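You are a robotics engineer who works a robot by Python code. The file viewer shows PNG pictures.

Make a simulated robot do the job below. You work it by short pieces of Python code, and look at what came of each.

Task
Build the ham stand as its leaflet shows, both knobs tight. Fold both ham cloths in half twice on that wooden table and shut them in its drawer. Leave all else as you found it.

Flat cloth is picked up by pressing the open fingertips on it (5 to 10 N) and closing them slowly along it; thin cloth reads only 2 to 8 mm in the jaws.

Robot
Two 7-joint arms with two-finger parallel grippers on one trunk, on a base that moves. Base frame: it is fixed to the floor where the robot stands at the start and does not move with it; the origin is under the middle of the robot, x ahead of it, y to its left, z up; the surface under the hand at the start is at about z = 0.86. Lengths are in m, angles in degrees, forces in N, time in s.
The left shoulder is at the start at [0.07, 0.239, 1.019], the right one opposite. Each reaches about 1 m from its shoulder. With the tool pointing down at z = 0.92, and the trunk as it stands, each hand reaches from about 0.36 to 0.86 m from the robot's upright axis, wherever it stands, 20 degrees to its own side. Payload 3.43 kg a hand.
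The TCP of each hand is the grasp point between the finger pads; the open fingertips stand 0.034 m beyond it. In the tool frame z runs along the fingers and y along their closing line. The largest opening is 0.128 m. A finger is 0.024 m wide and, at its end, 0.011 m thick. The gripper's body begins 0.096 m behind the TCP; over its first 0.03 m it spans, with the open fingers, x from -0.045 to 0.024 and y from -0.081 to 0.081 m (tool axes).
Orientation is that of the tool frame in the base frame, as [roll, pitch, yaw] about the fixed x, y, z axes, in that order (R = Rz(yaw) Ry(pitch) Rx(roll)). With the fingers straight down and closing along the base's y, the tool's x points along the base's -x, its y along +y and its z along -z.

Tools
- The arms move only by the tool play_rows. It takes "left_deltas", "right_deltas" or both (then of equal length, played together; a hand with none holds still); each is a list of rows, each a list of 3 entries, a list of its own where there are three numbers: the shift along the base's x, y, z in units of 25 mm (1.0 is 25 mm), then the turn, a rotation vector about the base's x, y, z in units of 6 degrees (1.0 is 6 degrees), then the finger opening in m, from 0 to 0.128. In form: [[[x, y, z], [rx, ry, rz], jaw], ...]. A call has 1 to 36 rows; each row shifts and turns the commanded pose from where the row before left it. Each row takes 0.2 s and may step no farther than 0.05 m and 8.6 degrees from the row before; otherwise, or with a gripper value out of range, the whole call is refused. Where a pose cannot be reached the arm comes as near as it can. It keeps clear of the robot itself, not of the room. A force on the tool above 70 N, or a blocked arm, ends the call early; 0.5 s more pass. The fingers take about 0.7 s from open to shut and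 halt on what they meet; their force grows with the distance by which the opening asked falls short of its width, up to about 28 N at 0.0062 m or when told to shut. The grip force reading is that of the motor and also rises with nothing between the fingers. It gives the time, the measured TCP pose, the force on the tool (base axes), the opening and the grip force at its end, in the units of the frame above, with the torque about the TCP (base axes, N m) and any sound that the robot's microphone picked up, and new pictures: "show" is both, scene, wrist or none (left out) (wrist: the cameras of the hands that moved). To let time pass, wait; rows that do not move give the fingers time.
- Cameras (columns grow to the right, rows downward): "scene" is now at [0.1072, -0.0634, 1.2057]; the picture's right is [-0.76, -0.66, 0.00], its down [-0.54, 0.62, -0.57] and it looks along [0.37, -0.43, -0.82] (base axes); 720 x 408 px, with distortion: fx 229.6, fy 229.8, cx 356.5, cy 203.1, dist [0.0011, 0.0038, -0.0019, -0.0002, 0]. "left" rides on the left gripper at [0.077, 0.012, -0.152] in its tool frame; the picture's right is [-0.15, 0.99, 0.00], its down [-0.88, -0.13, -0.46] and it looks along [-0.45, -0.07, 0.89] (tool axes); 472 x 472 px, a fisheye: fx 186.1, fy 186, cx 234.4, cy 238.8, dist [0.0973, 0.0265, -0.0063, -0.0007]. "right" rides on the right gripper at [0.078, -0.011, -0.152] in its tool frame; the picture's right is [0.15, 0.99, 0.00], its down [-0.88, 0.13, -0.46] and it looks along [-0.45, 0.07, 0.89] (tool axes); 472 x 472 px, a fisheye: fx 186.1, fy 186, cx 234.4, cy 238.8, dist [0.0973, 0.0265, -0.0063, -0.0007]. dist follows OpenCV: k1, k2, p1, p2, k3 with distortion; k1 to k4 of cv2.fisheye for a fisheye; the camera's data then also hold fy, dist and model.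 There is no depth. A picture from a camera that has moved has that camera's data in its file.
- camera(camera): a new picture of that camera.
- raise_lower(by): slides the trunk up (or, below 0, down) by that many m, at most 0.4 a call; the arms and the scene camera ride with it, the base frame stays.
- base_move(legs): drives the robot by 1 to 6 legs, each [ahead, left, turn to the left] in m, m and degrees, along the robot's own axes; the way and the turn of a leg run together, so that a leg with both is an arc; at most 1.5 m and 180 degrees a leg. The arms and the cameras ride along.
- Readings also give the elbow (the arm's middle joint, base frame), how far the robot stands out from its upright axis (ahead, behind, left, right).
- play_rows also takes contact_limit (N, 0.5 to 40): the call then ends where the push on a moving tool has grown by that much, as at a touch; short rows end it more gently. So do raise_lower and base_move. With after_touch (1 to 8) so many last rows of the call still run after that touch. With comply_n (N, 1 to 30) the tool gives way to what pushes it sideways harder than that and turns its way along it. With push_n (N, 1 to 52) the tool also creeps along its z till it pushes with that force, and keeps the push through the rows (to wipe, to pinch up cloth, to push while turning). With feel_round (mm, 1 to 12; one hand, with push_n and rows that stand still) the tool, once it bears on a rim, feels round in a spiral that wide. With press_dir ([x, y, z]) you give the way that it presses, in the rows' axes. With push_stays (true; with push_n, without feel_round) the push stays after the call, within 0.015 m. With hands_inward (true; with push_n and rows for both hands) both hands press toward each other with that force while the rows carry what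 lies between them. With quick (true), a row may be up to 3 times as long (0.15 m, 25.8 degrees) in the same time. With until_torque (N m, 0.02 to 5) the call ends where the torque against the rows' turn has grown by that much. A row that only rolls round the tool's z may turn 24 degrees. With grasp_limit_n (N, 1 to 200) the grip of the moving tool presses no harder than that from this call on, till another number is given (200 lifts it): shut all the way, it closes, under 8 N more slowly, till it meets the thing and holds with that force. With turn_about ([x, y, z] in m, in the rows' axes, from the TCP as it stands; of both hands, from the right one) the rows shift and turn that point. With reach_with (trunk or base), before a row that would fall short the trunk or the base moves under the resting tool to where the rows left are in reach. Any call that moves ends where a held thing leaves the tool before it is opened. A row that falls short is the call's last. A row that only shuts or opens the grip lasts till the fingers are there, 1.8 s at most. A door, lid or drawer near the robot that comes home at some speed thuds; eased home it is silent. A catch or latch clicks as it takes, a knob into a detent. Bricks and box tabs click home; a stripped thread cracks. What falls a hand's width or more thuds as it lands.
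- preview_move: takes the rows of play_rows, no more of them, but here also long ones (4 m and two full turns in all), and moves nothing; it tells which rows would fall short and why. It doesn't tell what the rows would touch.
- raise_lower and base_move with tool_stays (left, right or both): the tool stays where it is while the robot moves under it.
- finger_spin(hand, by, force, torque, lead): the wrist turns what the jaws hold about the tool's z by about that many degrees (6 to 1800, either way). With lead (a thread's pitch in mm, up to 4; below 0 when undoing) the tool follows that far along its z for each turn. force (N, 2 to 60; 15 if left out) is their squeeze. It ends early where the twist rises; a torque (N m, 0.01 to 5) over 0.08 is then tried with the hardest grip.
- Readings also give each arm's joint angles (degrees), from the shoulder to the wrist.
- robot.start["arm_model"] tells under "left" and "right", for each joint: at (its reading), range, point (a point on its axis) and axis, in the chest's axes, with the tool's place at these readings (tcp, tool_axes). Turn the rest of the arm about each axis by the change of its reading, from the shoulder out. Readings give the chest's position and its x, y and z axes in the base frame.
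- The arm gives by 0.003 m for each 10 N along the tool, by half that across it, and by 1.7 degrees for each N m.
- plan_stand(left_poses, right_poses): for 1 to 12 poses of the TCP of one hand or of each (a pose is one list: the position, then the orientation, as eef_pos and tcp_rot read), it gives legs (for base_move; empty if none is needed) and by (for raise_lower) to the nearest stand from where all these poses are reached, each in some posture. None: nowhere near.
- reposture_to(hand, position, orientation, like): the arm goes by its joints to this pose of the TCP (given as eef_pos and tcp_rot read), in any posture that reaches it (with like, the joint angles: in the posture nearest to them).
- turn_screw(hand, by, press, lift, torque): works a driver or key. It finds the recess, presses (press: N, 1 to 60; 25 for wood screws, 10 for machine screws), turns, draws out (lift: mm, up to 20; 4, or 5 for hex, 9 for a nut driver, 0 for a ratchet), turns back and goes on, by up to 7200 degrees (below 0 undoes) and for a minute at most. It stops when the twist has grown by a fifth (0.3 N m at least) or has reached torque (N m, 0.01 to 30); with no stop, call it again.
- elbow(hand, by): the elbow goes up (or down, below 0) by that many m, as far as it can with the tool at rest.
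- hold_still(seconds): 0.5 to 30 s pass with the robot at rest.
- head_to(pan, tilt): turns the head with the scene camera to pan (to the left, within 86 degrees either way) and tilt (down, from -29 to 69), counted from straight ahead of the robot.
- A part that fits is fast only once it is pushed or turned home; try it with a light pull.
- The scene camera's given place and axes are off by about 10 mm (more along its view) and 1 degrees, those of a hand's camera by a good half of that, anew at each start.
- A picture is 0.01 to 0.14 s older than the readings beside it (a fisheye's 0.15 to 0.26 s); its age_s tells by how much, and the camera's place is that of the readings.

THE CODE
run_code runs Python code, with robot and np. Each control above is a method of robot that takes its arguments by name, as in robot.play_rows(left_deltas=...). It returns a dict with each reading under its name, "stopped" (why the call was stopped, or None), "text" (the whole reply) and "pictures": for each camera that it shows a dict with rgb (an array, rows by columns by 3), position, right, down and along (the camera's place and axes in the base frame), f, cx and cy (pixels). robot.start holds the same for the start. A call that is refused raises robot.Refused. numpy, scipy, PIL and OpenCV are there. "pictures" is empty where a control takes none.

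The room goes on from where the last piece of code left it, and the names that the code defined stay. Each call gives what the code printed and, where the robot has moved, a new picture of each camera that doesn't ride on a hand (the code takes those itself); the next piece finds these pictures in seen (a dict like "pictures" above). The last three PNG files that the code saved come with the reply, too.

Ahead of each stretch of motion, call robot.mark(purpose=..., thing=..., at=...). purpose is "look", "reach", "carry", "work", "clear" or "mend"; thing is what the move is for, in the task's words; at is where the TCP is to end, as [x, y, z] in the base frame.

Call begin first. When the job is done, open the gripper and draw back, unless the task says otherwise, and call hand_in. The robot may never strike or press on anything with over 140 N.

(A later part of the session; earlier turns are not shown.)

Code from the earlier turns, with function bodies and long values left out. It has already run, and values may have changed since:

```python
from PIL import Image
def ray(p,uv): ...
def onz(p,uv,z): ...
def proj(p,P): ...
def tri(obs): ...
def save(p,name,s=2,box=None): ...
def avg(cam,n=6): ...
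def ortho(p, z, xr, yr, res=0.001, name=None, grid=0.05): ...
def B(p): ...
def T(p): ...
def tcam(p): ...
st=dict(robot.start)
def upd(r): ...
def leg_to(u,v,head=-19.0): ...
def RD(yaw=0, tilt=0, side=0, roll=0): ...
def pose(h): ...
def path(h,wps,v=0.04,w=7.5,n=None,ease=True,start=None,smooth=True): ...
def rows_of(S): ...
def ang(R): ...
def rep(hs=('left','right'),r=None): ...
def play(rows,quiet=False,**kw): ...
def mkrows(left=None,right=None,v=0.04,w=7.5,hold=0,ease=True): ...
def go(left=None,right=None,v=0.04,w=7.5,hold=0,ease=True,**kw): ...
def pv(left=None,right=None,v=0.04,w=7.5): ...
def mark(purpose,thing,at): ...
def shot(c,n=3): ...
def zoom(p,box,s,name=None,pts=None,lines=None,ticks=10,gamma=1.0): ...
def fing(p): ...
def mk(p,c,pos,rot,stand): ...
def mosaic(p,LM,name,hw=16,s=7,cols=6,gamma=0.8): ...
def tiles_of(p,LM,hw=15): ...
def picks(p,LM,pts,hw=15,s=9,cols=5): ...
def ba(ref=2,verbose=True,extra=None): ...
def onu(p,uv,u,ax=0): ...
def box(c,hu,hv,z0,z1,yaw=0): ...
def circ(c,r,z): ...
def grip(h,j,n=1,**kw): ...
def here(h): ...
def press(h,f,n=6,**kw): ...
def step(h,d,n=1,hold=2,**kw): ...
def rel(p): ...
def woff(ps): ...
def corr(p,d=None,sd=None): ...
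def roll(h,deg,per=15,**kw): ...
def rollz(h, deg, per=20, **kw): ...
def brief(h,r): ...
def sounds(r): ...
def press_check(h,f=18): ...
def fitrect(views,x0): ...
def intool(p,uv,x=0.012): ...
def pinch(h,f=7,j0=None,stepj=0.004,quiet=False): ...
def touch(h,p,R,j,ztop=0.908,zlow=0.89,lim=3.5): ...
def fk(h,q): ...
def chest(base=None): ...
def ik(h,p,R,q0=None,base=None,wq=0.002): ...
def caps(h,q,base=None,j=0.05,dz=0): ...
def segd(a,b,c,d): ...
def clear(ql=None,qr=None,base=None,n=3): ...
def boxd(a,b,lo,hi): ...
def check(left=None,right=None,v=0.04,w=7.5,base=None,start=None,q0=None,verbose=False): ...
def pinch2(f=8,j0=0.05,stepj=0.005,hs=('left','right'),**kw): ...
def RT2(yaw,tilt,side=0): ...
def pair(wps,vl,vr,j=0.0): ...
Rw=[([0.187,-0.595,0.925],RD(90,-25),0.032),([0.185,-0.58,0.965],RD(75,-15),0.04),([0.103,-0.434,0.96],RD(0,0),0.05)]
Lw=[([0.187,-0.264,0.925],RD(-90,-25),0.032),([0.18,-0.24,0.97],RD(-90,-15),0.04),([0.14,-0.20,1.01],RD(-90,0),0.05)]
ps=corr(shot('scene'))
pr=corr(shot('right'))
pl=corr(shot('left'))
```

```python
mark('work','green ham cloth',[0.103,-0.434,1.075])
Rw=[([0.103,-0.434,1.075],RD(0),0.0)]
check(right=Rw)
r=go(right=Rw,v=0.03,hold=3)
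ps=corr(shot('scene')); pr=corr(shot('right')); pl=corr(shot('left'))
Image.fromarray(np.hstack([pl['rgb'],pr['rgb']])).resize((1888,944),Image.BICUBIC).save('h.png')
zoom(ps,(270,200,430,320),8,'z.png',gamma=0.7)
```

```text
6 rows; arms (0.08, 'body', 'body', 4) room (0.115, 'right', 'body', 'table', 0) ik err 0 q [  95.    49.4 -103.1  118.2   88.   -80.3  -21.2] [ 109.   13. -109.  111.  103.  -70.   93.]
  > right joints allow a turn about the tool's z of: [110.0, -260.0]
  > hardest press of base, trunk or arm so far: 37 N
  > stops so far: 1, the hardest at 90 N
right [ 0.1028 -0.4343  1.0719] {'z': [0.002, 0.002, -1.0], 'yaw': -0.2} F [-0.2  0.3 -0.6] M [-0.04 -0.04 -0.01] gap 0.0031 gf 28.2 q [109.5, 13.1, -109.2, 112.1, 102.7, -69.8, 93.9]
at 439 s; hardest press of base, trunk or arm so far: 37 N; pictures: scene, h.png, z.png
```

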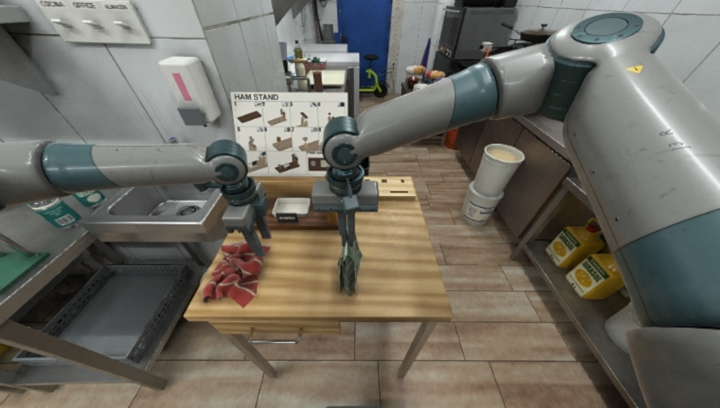

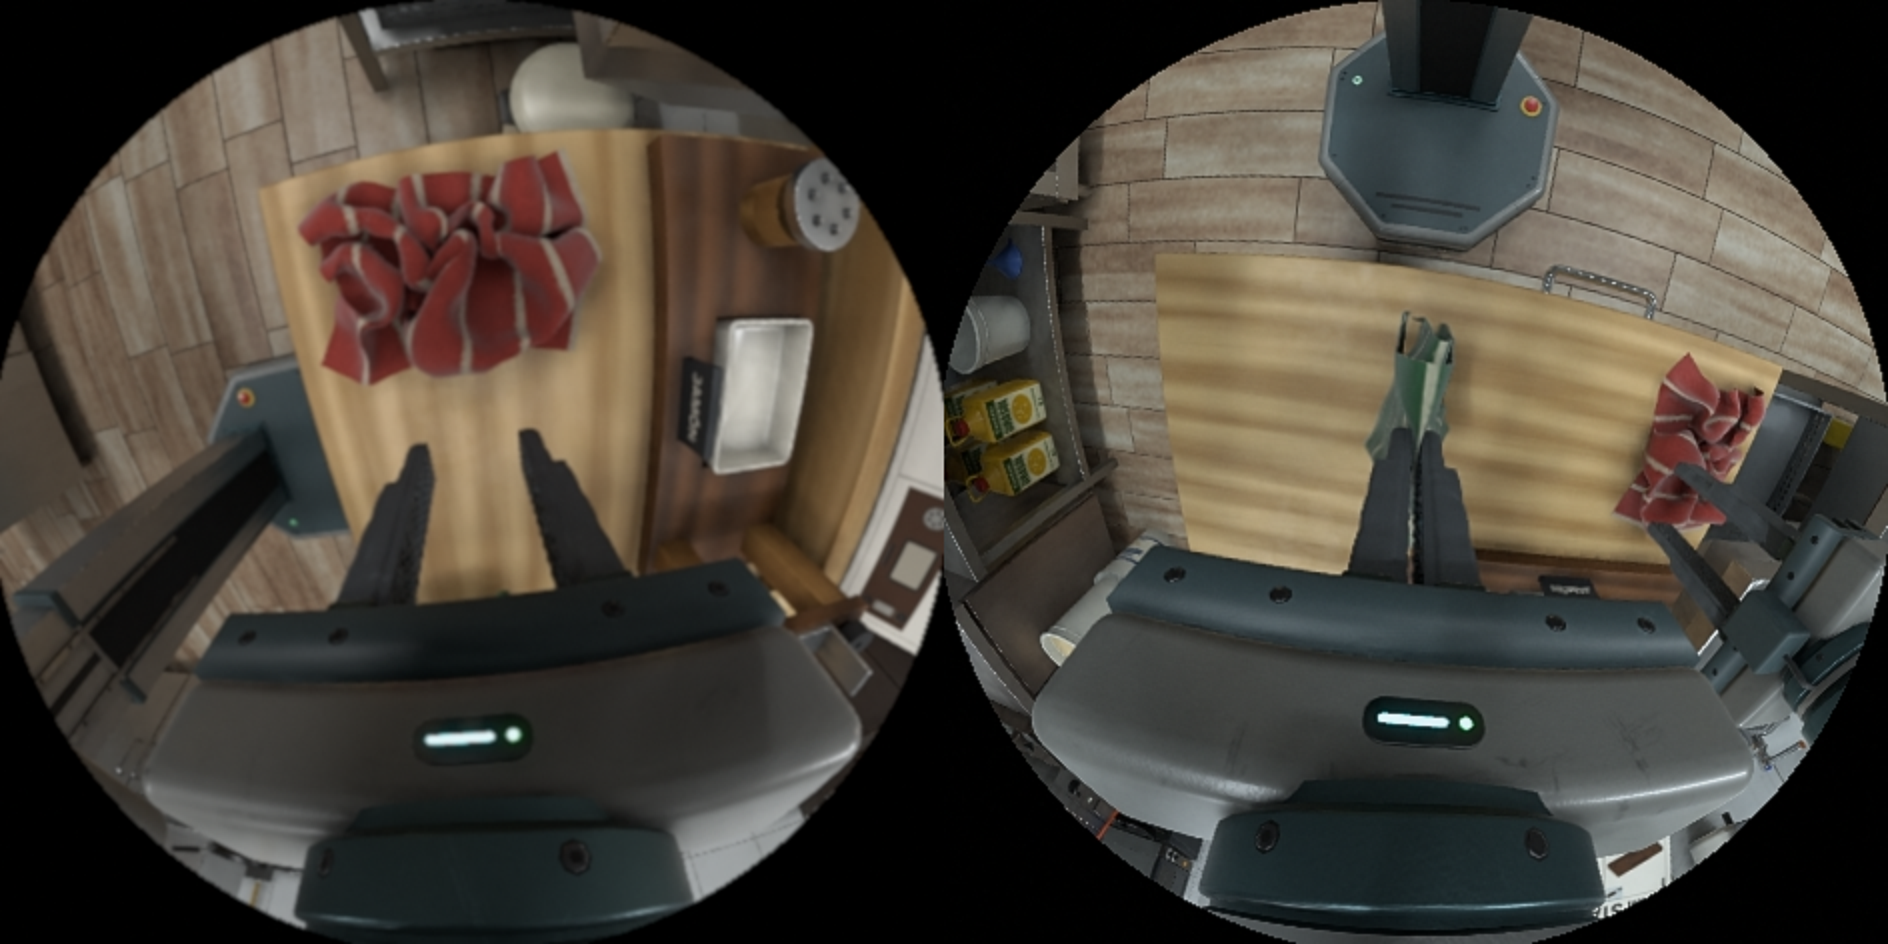

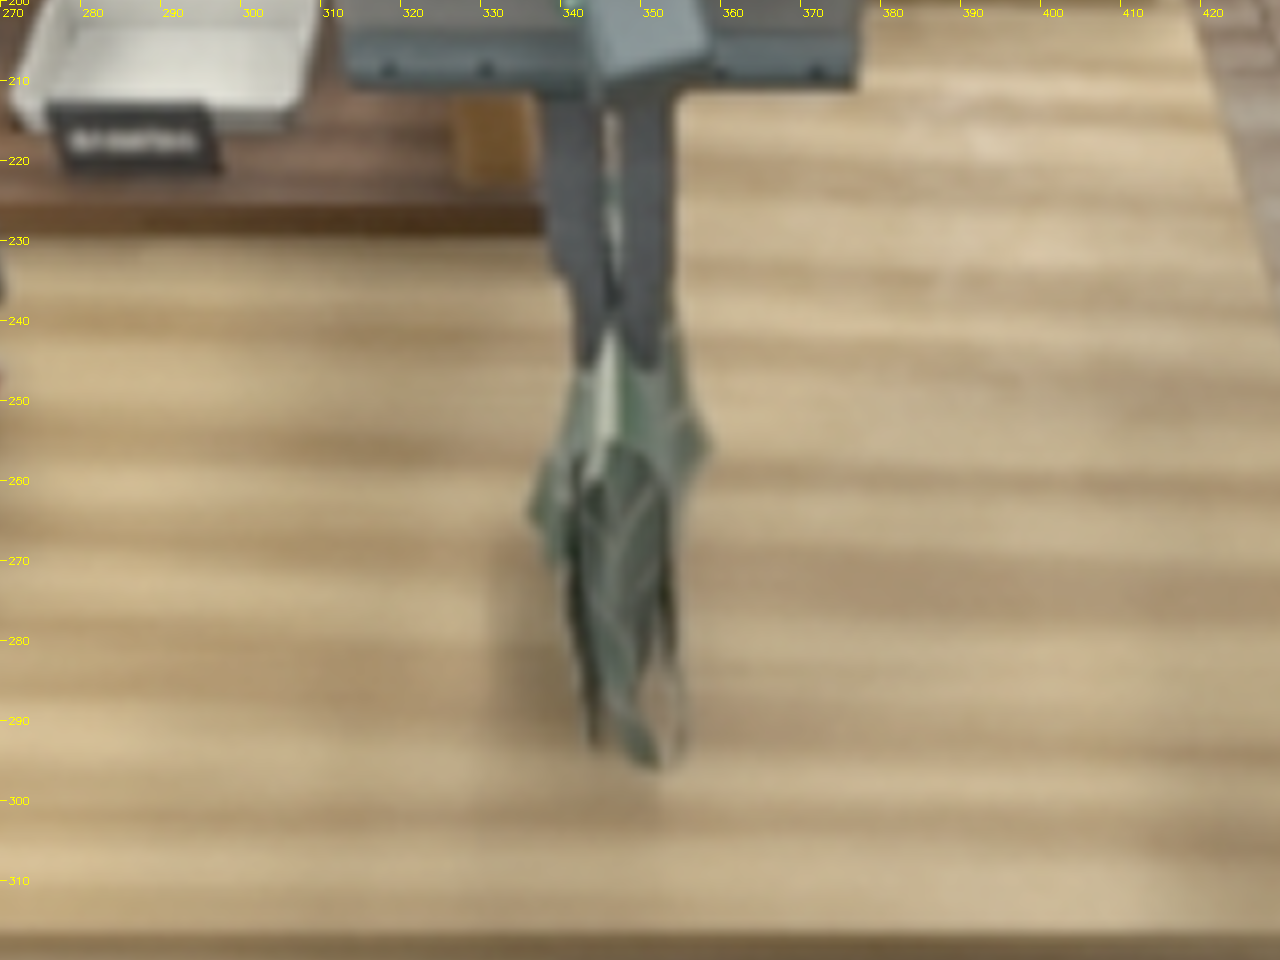

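```python
mark('work','green ham cloth',[0.10,-0.678,0.907])
Rw=[([0.103,-0.45,1.055],RD(0,0,3),0.0),([0.103,-0.50,1.03],RD(0,0,10),0.0),([0.10,-0.555,0.985],RD(0,0,17),0.0),([0.10,-0.61,0.935],RD(0,0,22),0.0),([0.10,-0.645,0.915],RD(0,0,25),0.0),([0.10,-0.678,0.907],RD(0,0,25),0.0)]
check(right=Rw)
r=go(right=Rw,v=0.025,hold=2)
ps=corr(shot('scene')); pr=corr(shot('right'))
a=ortho(pr,0.863,(-0.02,0.22),(-0.74,-0.44),0.0004,grid=0.02)
b=ortho(ps,0.863,(-0.02,0.22),(-0.74,-0.44),0.0004,grid=0.02)
Image.fromarray(np.hstack([a,b])).save('o.png')
Image.fromarray(pr['rgb']).resize((944,944),Image.BICUBIC).save('h.png')
```

```text
9 rows; arms (0.089, 'wrist', 'body', 0) room (0.104, 'right', 'body', 'table', 8) ik err 0 q [  95.1   49.5 -103.1  118.3   88.1  -80.4  -21.2] [  90.   58. -119.  118.   92.  -43.   54.]
  > right joints allow a turn about the tool's z of: [120.0, -220.0]
  > hardest press of base, trunk or arm so far: 37 N
  > stops so far: 1, the hardest at 90 N
right [ 0.1003 -0.6783  0.9072] {'z': [-0.003, 0.421, -0.907], 'yaw': 0.2} F [-0.4 -0.4  0. ] M [ 0.06 -0.04 -0.06] gap 0.0031 gf 28.1 q [89.4, 57.9, -117.0, 118.6, 91.0, -44.7, 54.7]
at 443 s; hardest press of base, trunk or arm so far: 37 N; pictures: scene, o.png, h.png
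```

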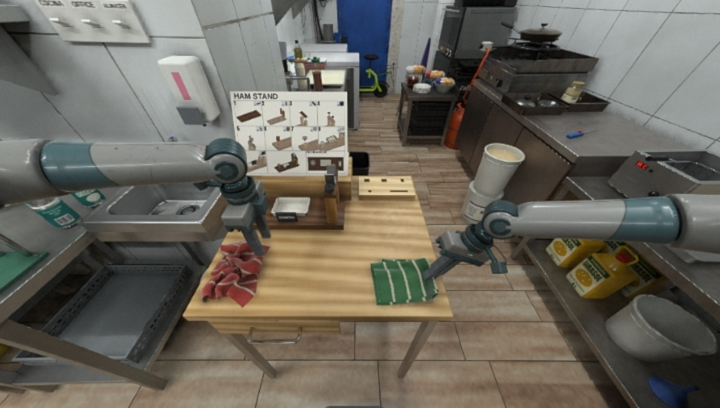

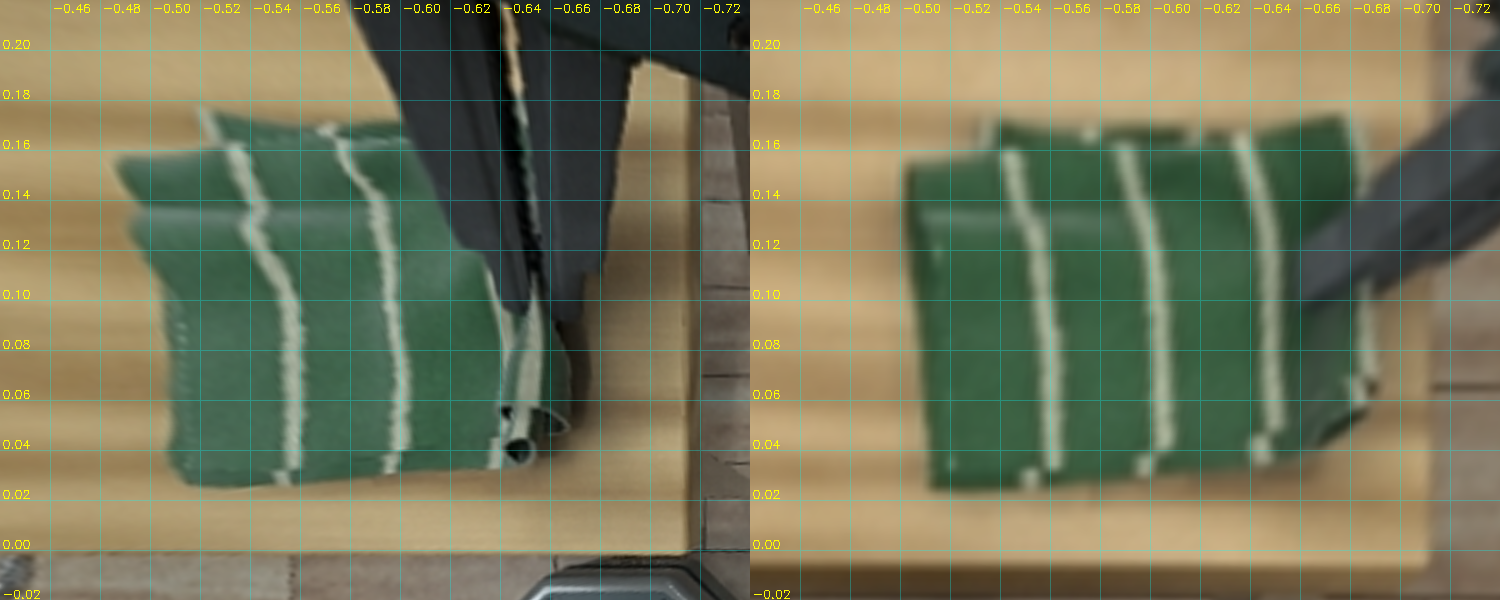

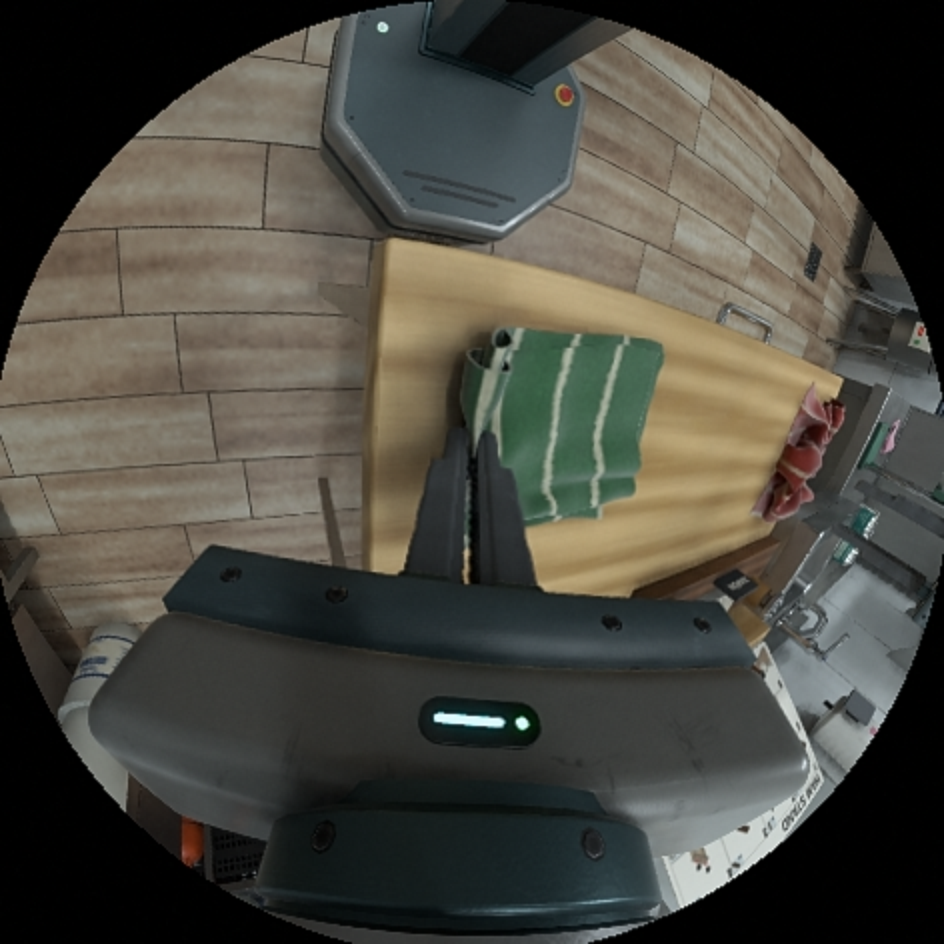

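```python
mark('work','green ham cloth',[0.10,-0.697,0.904])
Rw=[([0.10,-0.697,0.904],RD(0,0,50),0.0)]
e,q=check(right=Rw)
r=go(right=Rw,w=6,quiet=True)
mark('clear','green ham cloth',[0.10,-0.72,0.98])
grip('right',0.03,quiet=True)
r=go(right=[([0.10,-0.725,0.915],RD(0,0,50),0.03),([0.10,-0.735,0.945],RD(0,0,40),0.04),([0.10,-0.69,0.99],RD(0,0,12),0.05)],hold=2)
ps=corr(shot('scene')); pr=corr(shot('right'))
a=ortho(pr,0.863,(-0.02,0.22),(-0.74,-0.44),0.0004,grid=0.02)
b=ortho(ps,0.863,(-0.02,0.22),(-0.74,-0.44),0.0004,grid=0.02)
Image.fromarray(np.hstack([a,b])).save('o.png')
zoom(pr,(180,110,380,290),5,'h.png',gamma=0.8)
```

```text
5 rows; arms (0.355, 'upper', 'upper', 0) room (0.094, 'right', 'body', 'table', 4) ik err 0 q [  95.3   49.5 -103.   118.3   88.4  -80.6  -21.3] [  70.   67. -102.  107.  130.  -40.    7.]
  > right joints allow a turn about the tool's z of: [100.0, -230.0]
  > hardest press of base, trunk or arm so far: 37 N
  > stops so far: 1, the hardest at 90 N
right [ 0.0998 -0.6903  0.9906] {'z': [-0.001, 0.206, -0.979], 'yaw': -0.1} F [-0.5 -0.2 -0.4] M [ 0.05 -0.08 -0.03] gap 0.049 gf 0.0 q [99.6, 55.8, -113.2, 124.5, 90.5, -63.4, 66.6]
at 447 s; hardest press of base, trunk or arm so far: 37 N; pictures: scene, o.png, h.png
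```

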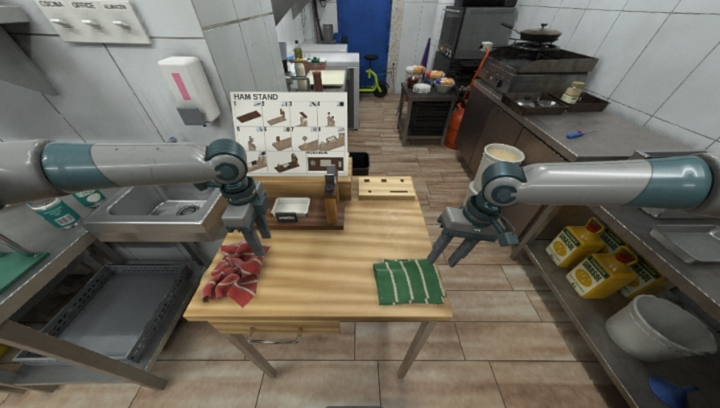

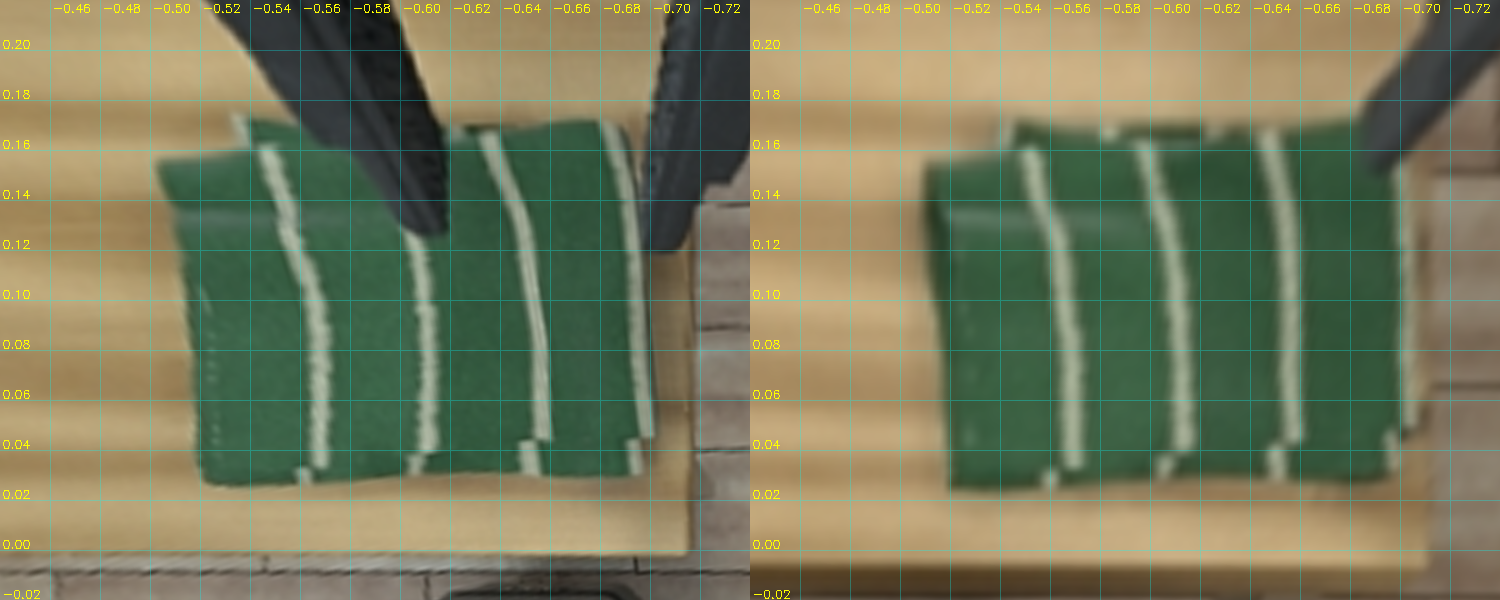

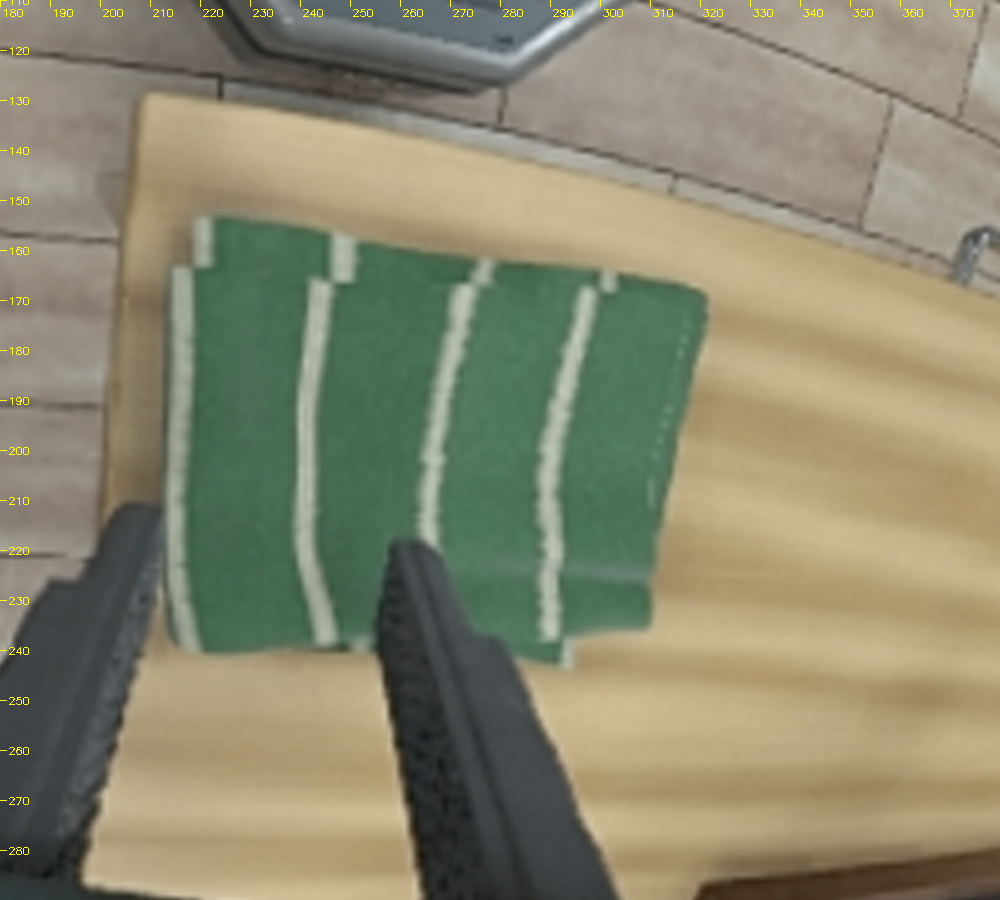

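```python
pl=corr(shot('left',6)); ps=corr(shot('scene',6))
a=ortho(pl,0.865,(-0.02,0.30),(-0.23,0.03),0.0003,grid=0.02)
a=(255*(a/255.)**0.7).astype(np.uint8)
Image.fromarray(a).save('o.png')
zoom(ps,(185,230,285,320),11,'z.png',gamma=0.7)
zoom(pl,(135,65,315,205),7,'h.png',gamma=0.7)
print(pl['position'],ps['position'])
```

```text
[ 0.1483 -0.1187  1.1656] [-0.2512 -0.4571  1.4883]
at 447 s; hardest press of base, trunk or arm so far: 37 N; pictures: o.png, z.png, h.png
```

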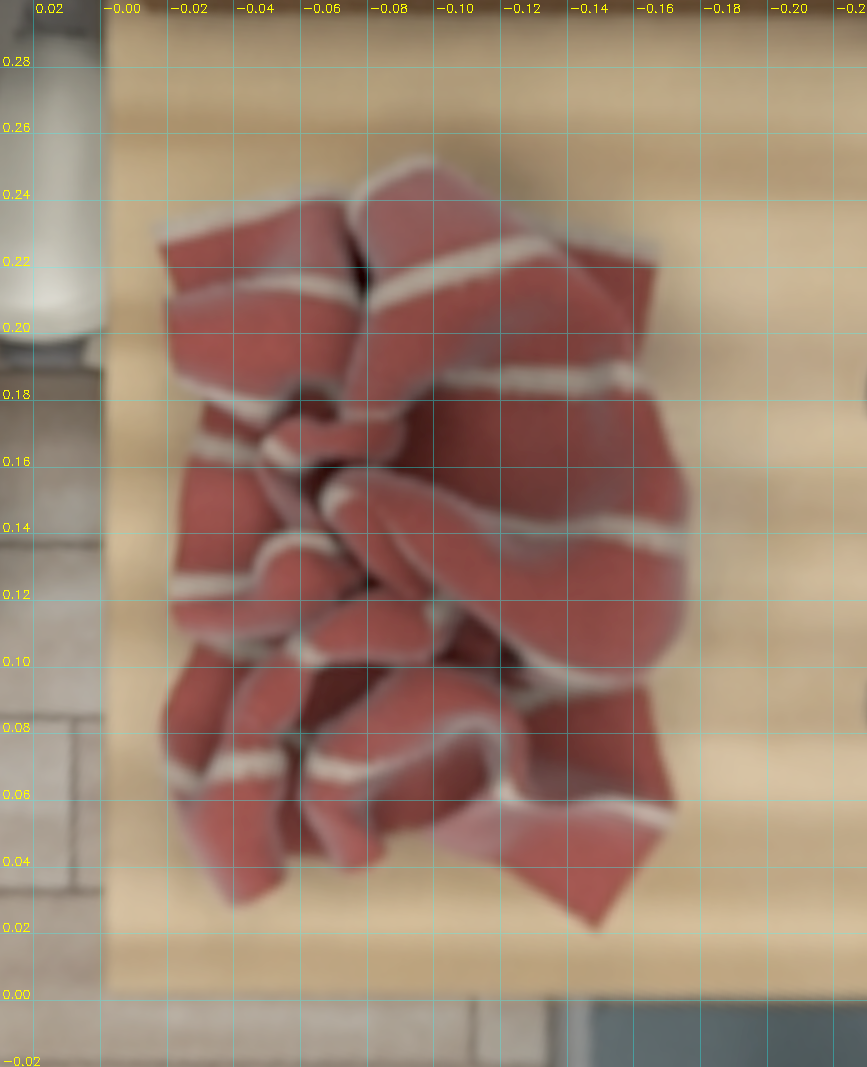

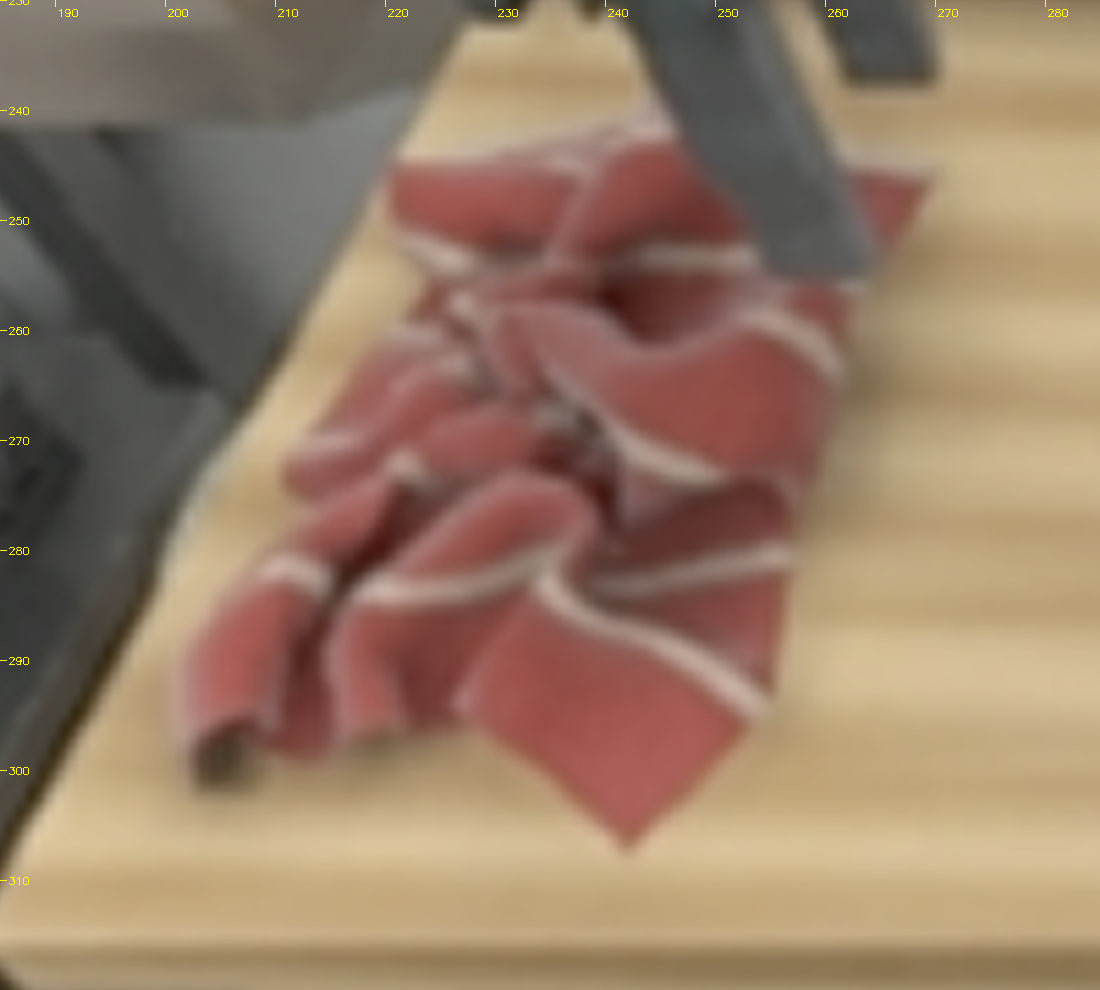

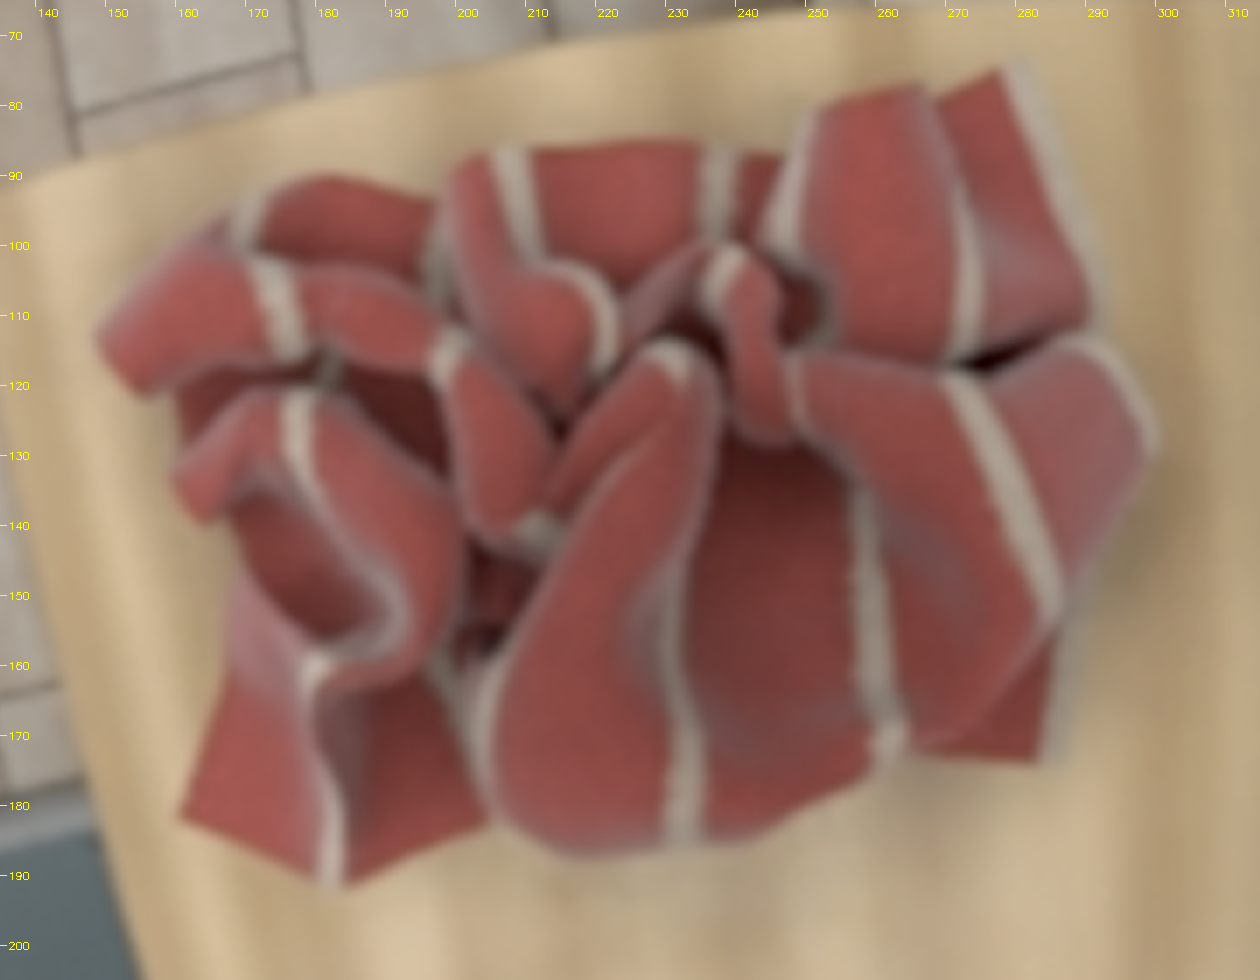

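```python
for n,a,b in [('corner',(160.5,182),(242,307.5)),('s7 end',(182.5,191),(254.5,294.5)),('s6 end',(204.5,182),(257,280)),('s7 ridge',(180,160),(234.5,282.5)),('FR corner',(285,174),(270,245)),('s3 bulge',(232,184),(261,264)),('s2',(262,171),(263,256.5))]:
    print(n,tri([(pl,a),(ps,b)]))
Rw=[([0.075,-0.45,1.0],RD(30,0,0),0.045),([0.058,-0.20,0.97],RD(75),0.045),([0.058,-0.151,0.94],RD(80),0.045),([0.058,-0.151,0.897],RD(80),0.045)]
Lw=[([0.17,-0.08,1.03],RD(-90),0.05),([0.20,0.02,1.06],RD(-90),0.05)]
e,q=check(Lw,Rw)
Rw=[([0.075,-0.45,1.0],RD(-30,0,0),0.045),([0.058,-0.20,0.97],RD(-95),0.045),([0.058,-0.151,0.94],RD(-100),0.045),([0.058,-0.151,0.897],RD(-100),0.045)]
e,q=check(Lw,Rw)
```

```text
corner (array([ 0.0189, -0.1491,  0.8603]), [0.0005, 0.0005])
s7 end (array([ 0.054 , -0.1714,  0.8622]), [0.0001, 0.0001])
s6 end (array([ 0.0954, -0.1641,  0.8651]), [0.0022, 0.0022])
s7 ridge (array([ 0.0715, -0.1209,  0.897 ]), [0.0001, 0.0001])
FR corner (array([ 0.2249, -0.1678,  0.8636]), [0.0008, 0.0008])
s3 bulge (array([ 0.1384, -0.1696,  0.884 ]), [0.0006, 0.0006])
s2 (array([ 0.1861, -0.1572,  0.858 ]), [0.0028, 0.0028])
16 rows; arms (0.079, 'body', 'fore2', 14) room (0.119, 'left', 'f1', 'block', 12) ik err 1.9 q [ 100.   64. -103.   95.   94.  -86.  -59.] [ 68. -22. -90.  70.  68. -89.  12.]
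19 rows; arms (0.058, 'body', 'cam', 16) room (0.115, 'right', 'upper', 'table', 19) ik err 18.4 q [ 100.   64. -103.   95.   94.  -86.  -59.] [  47.  -22.  -65.   76.   39. -103.  171.]
at 447 s; hardest press of base, trunk or arm so far: 37 N; pictures: none, as the robot has not moved
```

```python
b=(-0.389,-0.29,0)
stt={'left':(here('left')+[0,0.16,0],pose('left')[1],0.05),'right':(here('right')+[0,0.16,0],pose('right')[1],0.05)}
Rw=[([0.06,-0.21,0.97],RD(72),0.042),([0.058,-0.153,0.945],RD(80),0.042),([0.058,-0.153,0.897],RD(80),0.042)]
Lw=[([0.20,-0.01,1.03],RD(-90),0.05)]
e,q=check(Lw,Rw,base=b,start=stt)
for h in q: print(h,{k:np.round(v[0],2) for k,v in caps(h,q[h],b).items() if k in('fore1','wrist')})
ps=corr(shot('scene'))
print(onz(ps,[[0,345],[40,290],[75,243],[100,222]],0.88))
print(onz(ps,[[165,385]],0.0))
```

```text
14 rows; arms (0.064, 'body', 'fore2', 14) room (0.101, 'left', 'f1', 'block', 13) ik err 0 q [  97.   48. -103.  105.   93.  -81.  -34.] [  89.   -5. -113.   98.   86.  -67.   24.]
left {'fore1': array([-0.01,  0.25,  1.32]), 'wrist': array([ 0.2 , -0.01,  1.27])}
right {'fore1': array([ 0.1 , -0.46,  1.27]), 'wrist': array([ 0.06, -0.15,  1.13])}
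[[-0.0694  0.3596  0.88  ]
 [ 0.0616  0.407   0.88  ]
 [ 0.2217  0.459   0.88  ]
 [ 0.3151  0.4561  0.88  ]]
[-0.003   0.5213  0.    ]
at 447 s; hardest press of base, trunk or arm so far: 37 N; pictures: none, as the robot has not moved
```

```python
mark('reach','red ham cloth',[0.058,-0.153,0.945])
r=upd(robot.base_move(legs=[leg_to(-0.389,-0.29)])); print(r['stopped'],T([*st['robot x, y, heading'][:2],0]),st['robot x, y, heading'])
r=go(Lw,Rw[:2],hold=2); print(clear())
pr=corr(shot('right'))
a=ortho(pr,0.862,(-0.02,0.30),(-0.23,0.03),0.0003,grid=0.02)
a=(255*(a/255.)**0.7).astype(np.uint8); Image.fromarray(a).save('o.png')
```

```text
None [-0.3892 -0.288   0.    ] [-0.1418, -0.1776, -19.0]
  > left joints allow a turn about the tool's z of: [130.0, -200.0]
  > right joints allow a turn about the tool's z of: [140.0, -190.0]
  > hardest press of base, trunk or arm so far: 37 N
  > stops so far: 1, the hardest at 90 N
left [ 0.2007 -0.0099  1.0298] {'z': [0.002, 0.003, -1.0], 'yaw': -89.9} F [-0.3  0.5 -0.5] M [-0.09 -0.06  0.01] gap 0.0482 gf 0.0 q [96.5, 48.9, -101.3, 106.5, 91.8, -82.7, -32.7]
right [ 0.0575 -0.1533  0.945 ] {'z': [0.002, 0.001, -1.0], 'yaw': 80.0} F [-0.3 -0.6 -0.2] M [ 0.13 -0.06  0.01] gap 0.042 gf 0.1 q [93.6, -4.2, -109.4, 102.0, 89.1, -69.9, 25.7]
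[(0.067, 'body', 'wrist'), (0.069, 'body', 'fore2'), (0.072, 'body', 'body')]
at 452 s; hardest press of base, trunk or arm so far: 37 N; pictures: scene, o.png
```

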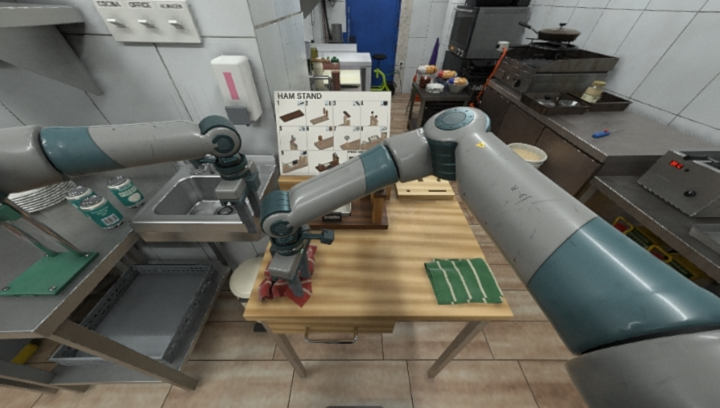

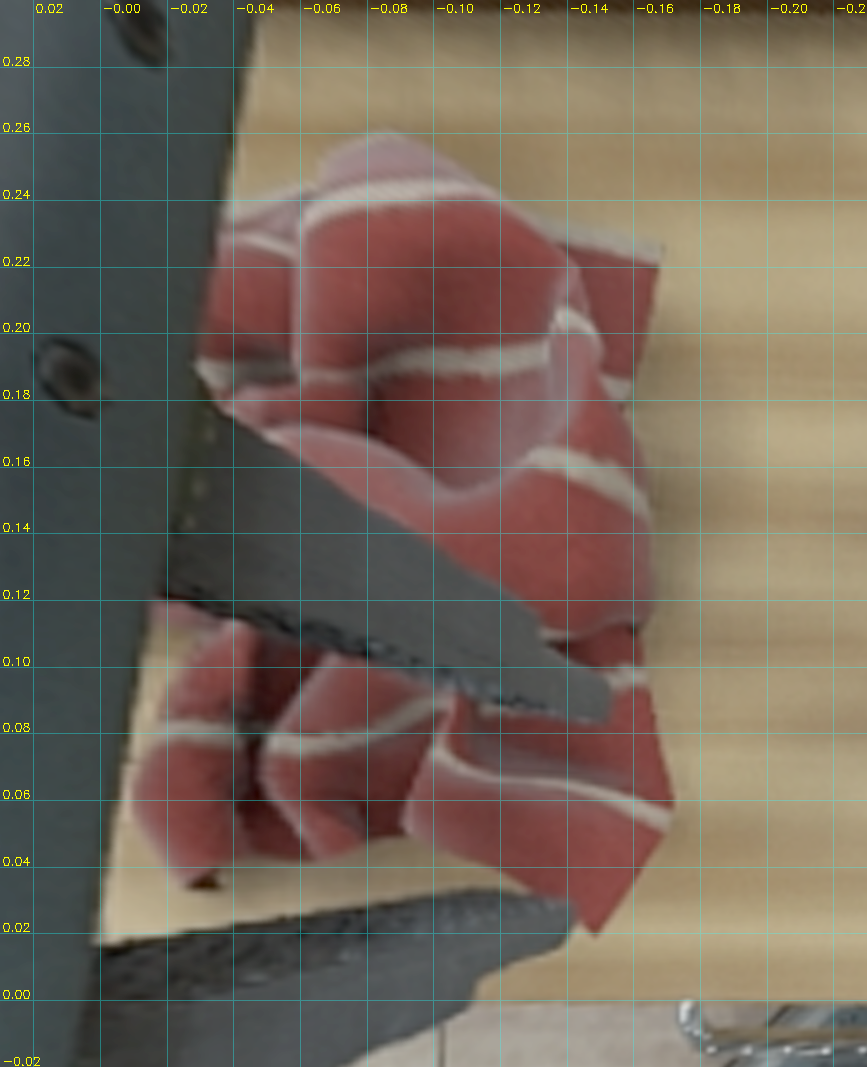

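```python
mark('work','red ham cloth',[0.060,-0.152,0.896])
go(right=[([0.060,-0.152,0.92],RD(80),0.046),([0.060,-0.152,0.898],RD(80),0.046)],v=0.018,hold=1,quiet=True)
r=pinch2(8,0.046,hs=['right'])
pr=corr(shot('right'))
zoom(pr,(150,130,330,290),5,'h.png',gamma=0.8)
Rw=[([0.06,-0.17,0.93],RD(75),0.0),([0.065,-0.30,0.96],RD(55),0.0),([0.07,-0.44,0.95],RD(35),0.0)]
e,q=check(right=Rw)
```

```text
> right joints allow a turn about the tool's z of: [150.0, -190.0]
  > hardest press of base, trunk or arm so far: 37 N
  > stops so far: 1, the hardest at 90 N
right [ 0.0611 -0.1522  0.8962] {'z': [-0.003, 0.004, -1.0], 'yaw': 80.1} F [0.8 0.6 7. ] M [ 0.   -0.19  0.  ] gap 0.0025 gf 28.0 q [88.8, -4.8, -112.2, 98.7, 85.1, -68.0, 24.5]
9 rows; arms (0.061, 'body', 'fore2', 0) room (0.123, 'right', 'body', 'table', 0) ik err 0 q [  96.5   49.  -101.2  106.5   91.8  -82.7  -32.8] [  96.   36. -116.  127.   81.  -69.   56.]
at 458 s; hardest press of base, trunk or arm so far: 37 N; pictures: scene, h.png
```

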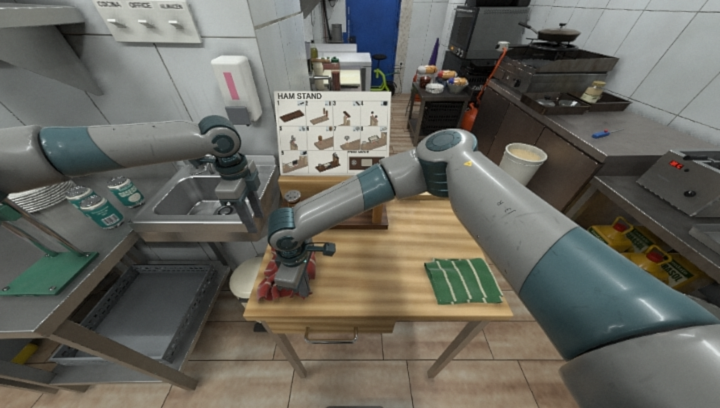

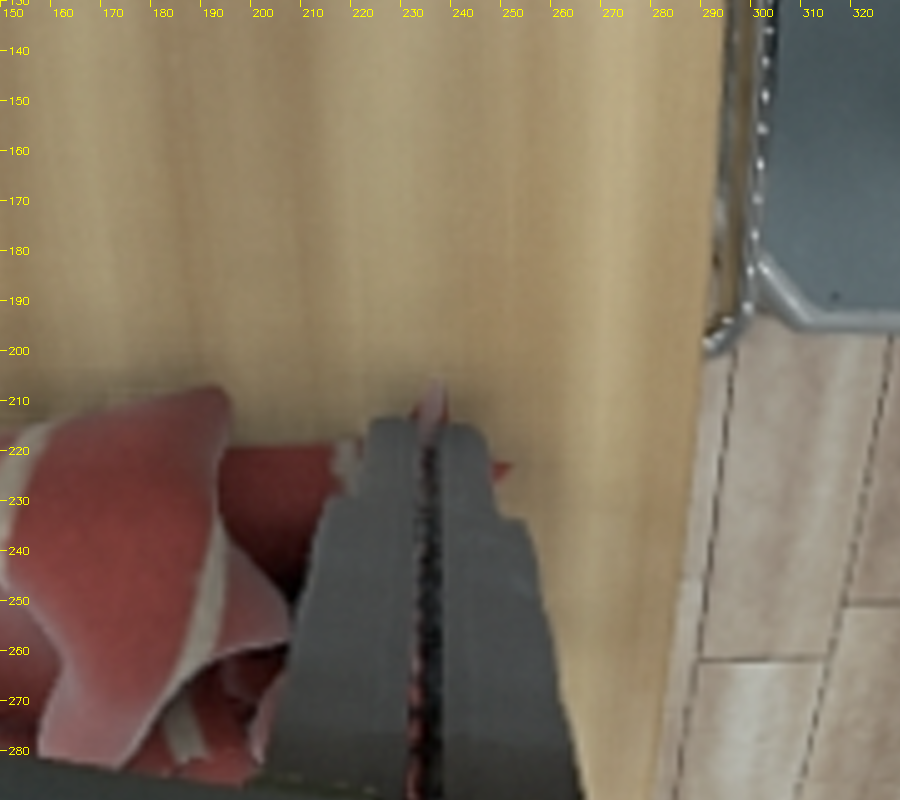

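```python
Rw=[([0.06,-0.17,0.925],RD(85),0.0),([0.07,-0.29,0.95],RD(120),0.0),([0.085,-0.43,0.94],RD(150),0.0)]
e,q=check(right=Rw)
mark('work','red ham cloth',[0.085,-0.43,0.94])
r=go(right=Rw,v=0.03,hold=2)
ps=corr(shot('scene')); pl=corr(shot('left'))
a=ortho(ps,0.865,(-0.05,0.32),(-0.52,0.03),0.0005,grid=0.05)
a=(255*(a/255.)**0.7).astype(np.uint8); Image.fromarray(a).save('o.png')
Image.fromarray(pl['rgb']).resize((944,944),Image.BICUBIC).save('h.png')
```

```text
11 rows; arms (0.061, 'body', 'fore2', 0) room (0.123, 'right', 'body', 'table', 0) ik err 0 q [  96.5   49.  -101.2  106.5   91.8  -82.7  -32.8] [  99.   32. -121.  123.   82.  -64.  -59.]
  > right joints allow a turn about the tool's z of: [230.0, -110.0]
  > hardest press of base, trunk or arm so far: 37 N
  > stops so far: 1, the hardest at 90 N
right [ 0.0843 -0.4301  0.9374] {'z': [0.001, -0.002, -1.0], 'yaw': 150.1} F [-0.5  0.5  0.4] M [-0.05 -0.09 -0.03] gap 0.0025 gf 28.5 q [98.9, 31.7, -120.8, 123.8, 81.2, -64.3, -58.1]
at 461 s; hardest press of base, trunk or arm so far: 37 N; pictures: scene, o.png, h.png
```

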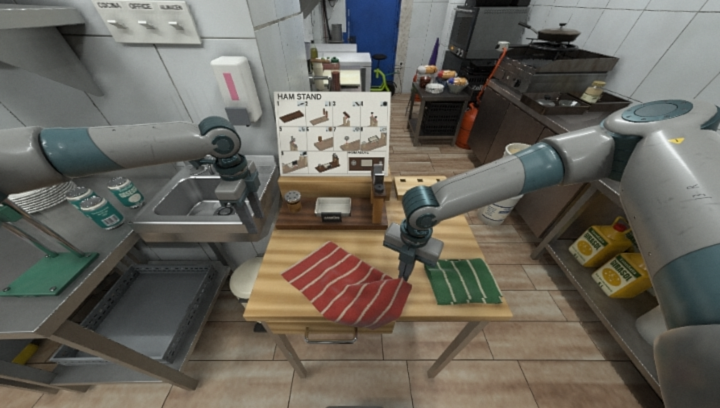

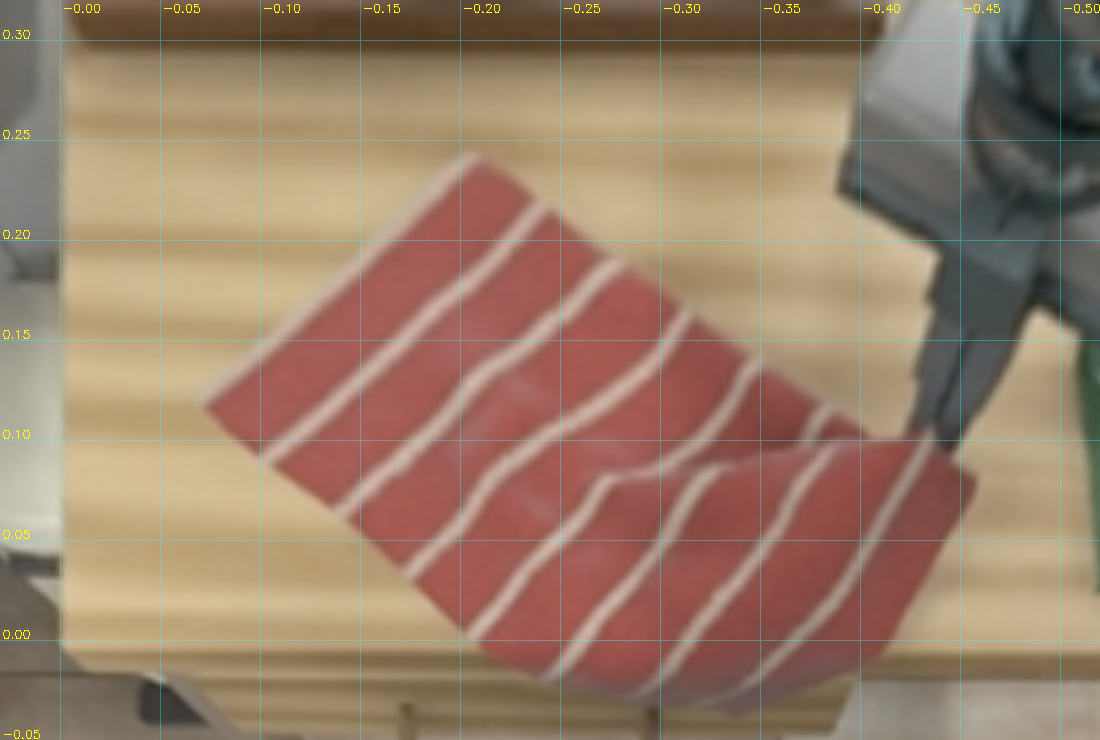

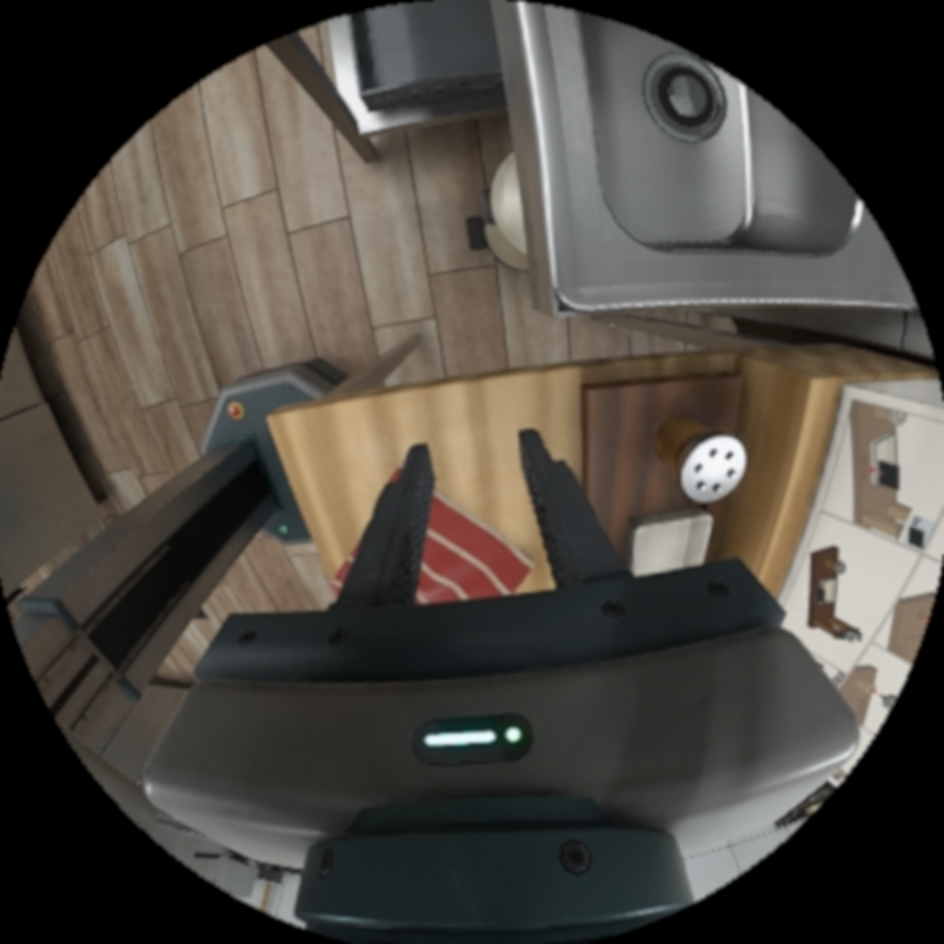

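```python
Rw=[([0.14,-0.445,0.99],RD(165,5),0.0),([0.20,-0.45,0.95],RD(175,14),0.0),([0.235,-0.447,0.915],RD(180,20),0.0),([0.255,-0.445,0.902],RD(180,22),0.0)]
e,q=check(right=Rw)
pv(right=Rw,v=0.03)
```

```text
7 rows; arms (0.282, 'body', 'body', 2) room (0.02, 'right', 'cam', 'post', 7) ik err 0 q [  96.3   49.  -101.3  106.5   91.7  -82.5  -32.8] [  95.   29. -124.  106.   59.  -56.  -89.]
9 rows: every row is in reach
at 461 s; hardest press of base, trunk or arm so far: 37 N; pictures: scene
```

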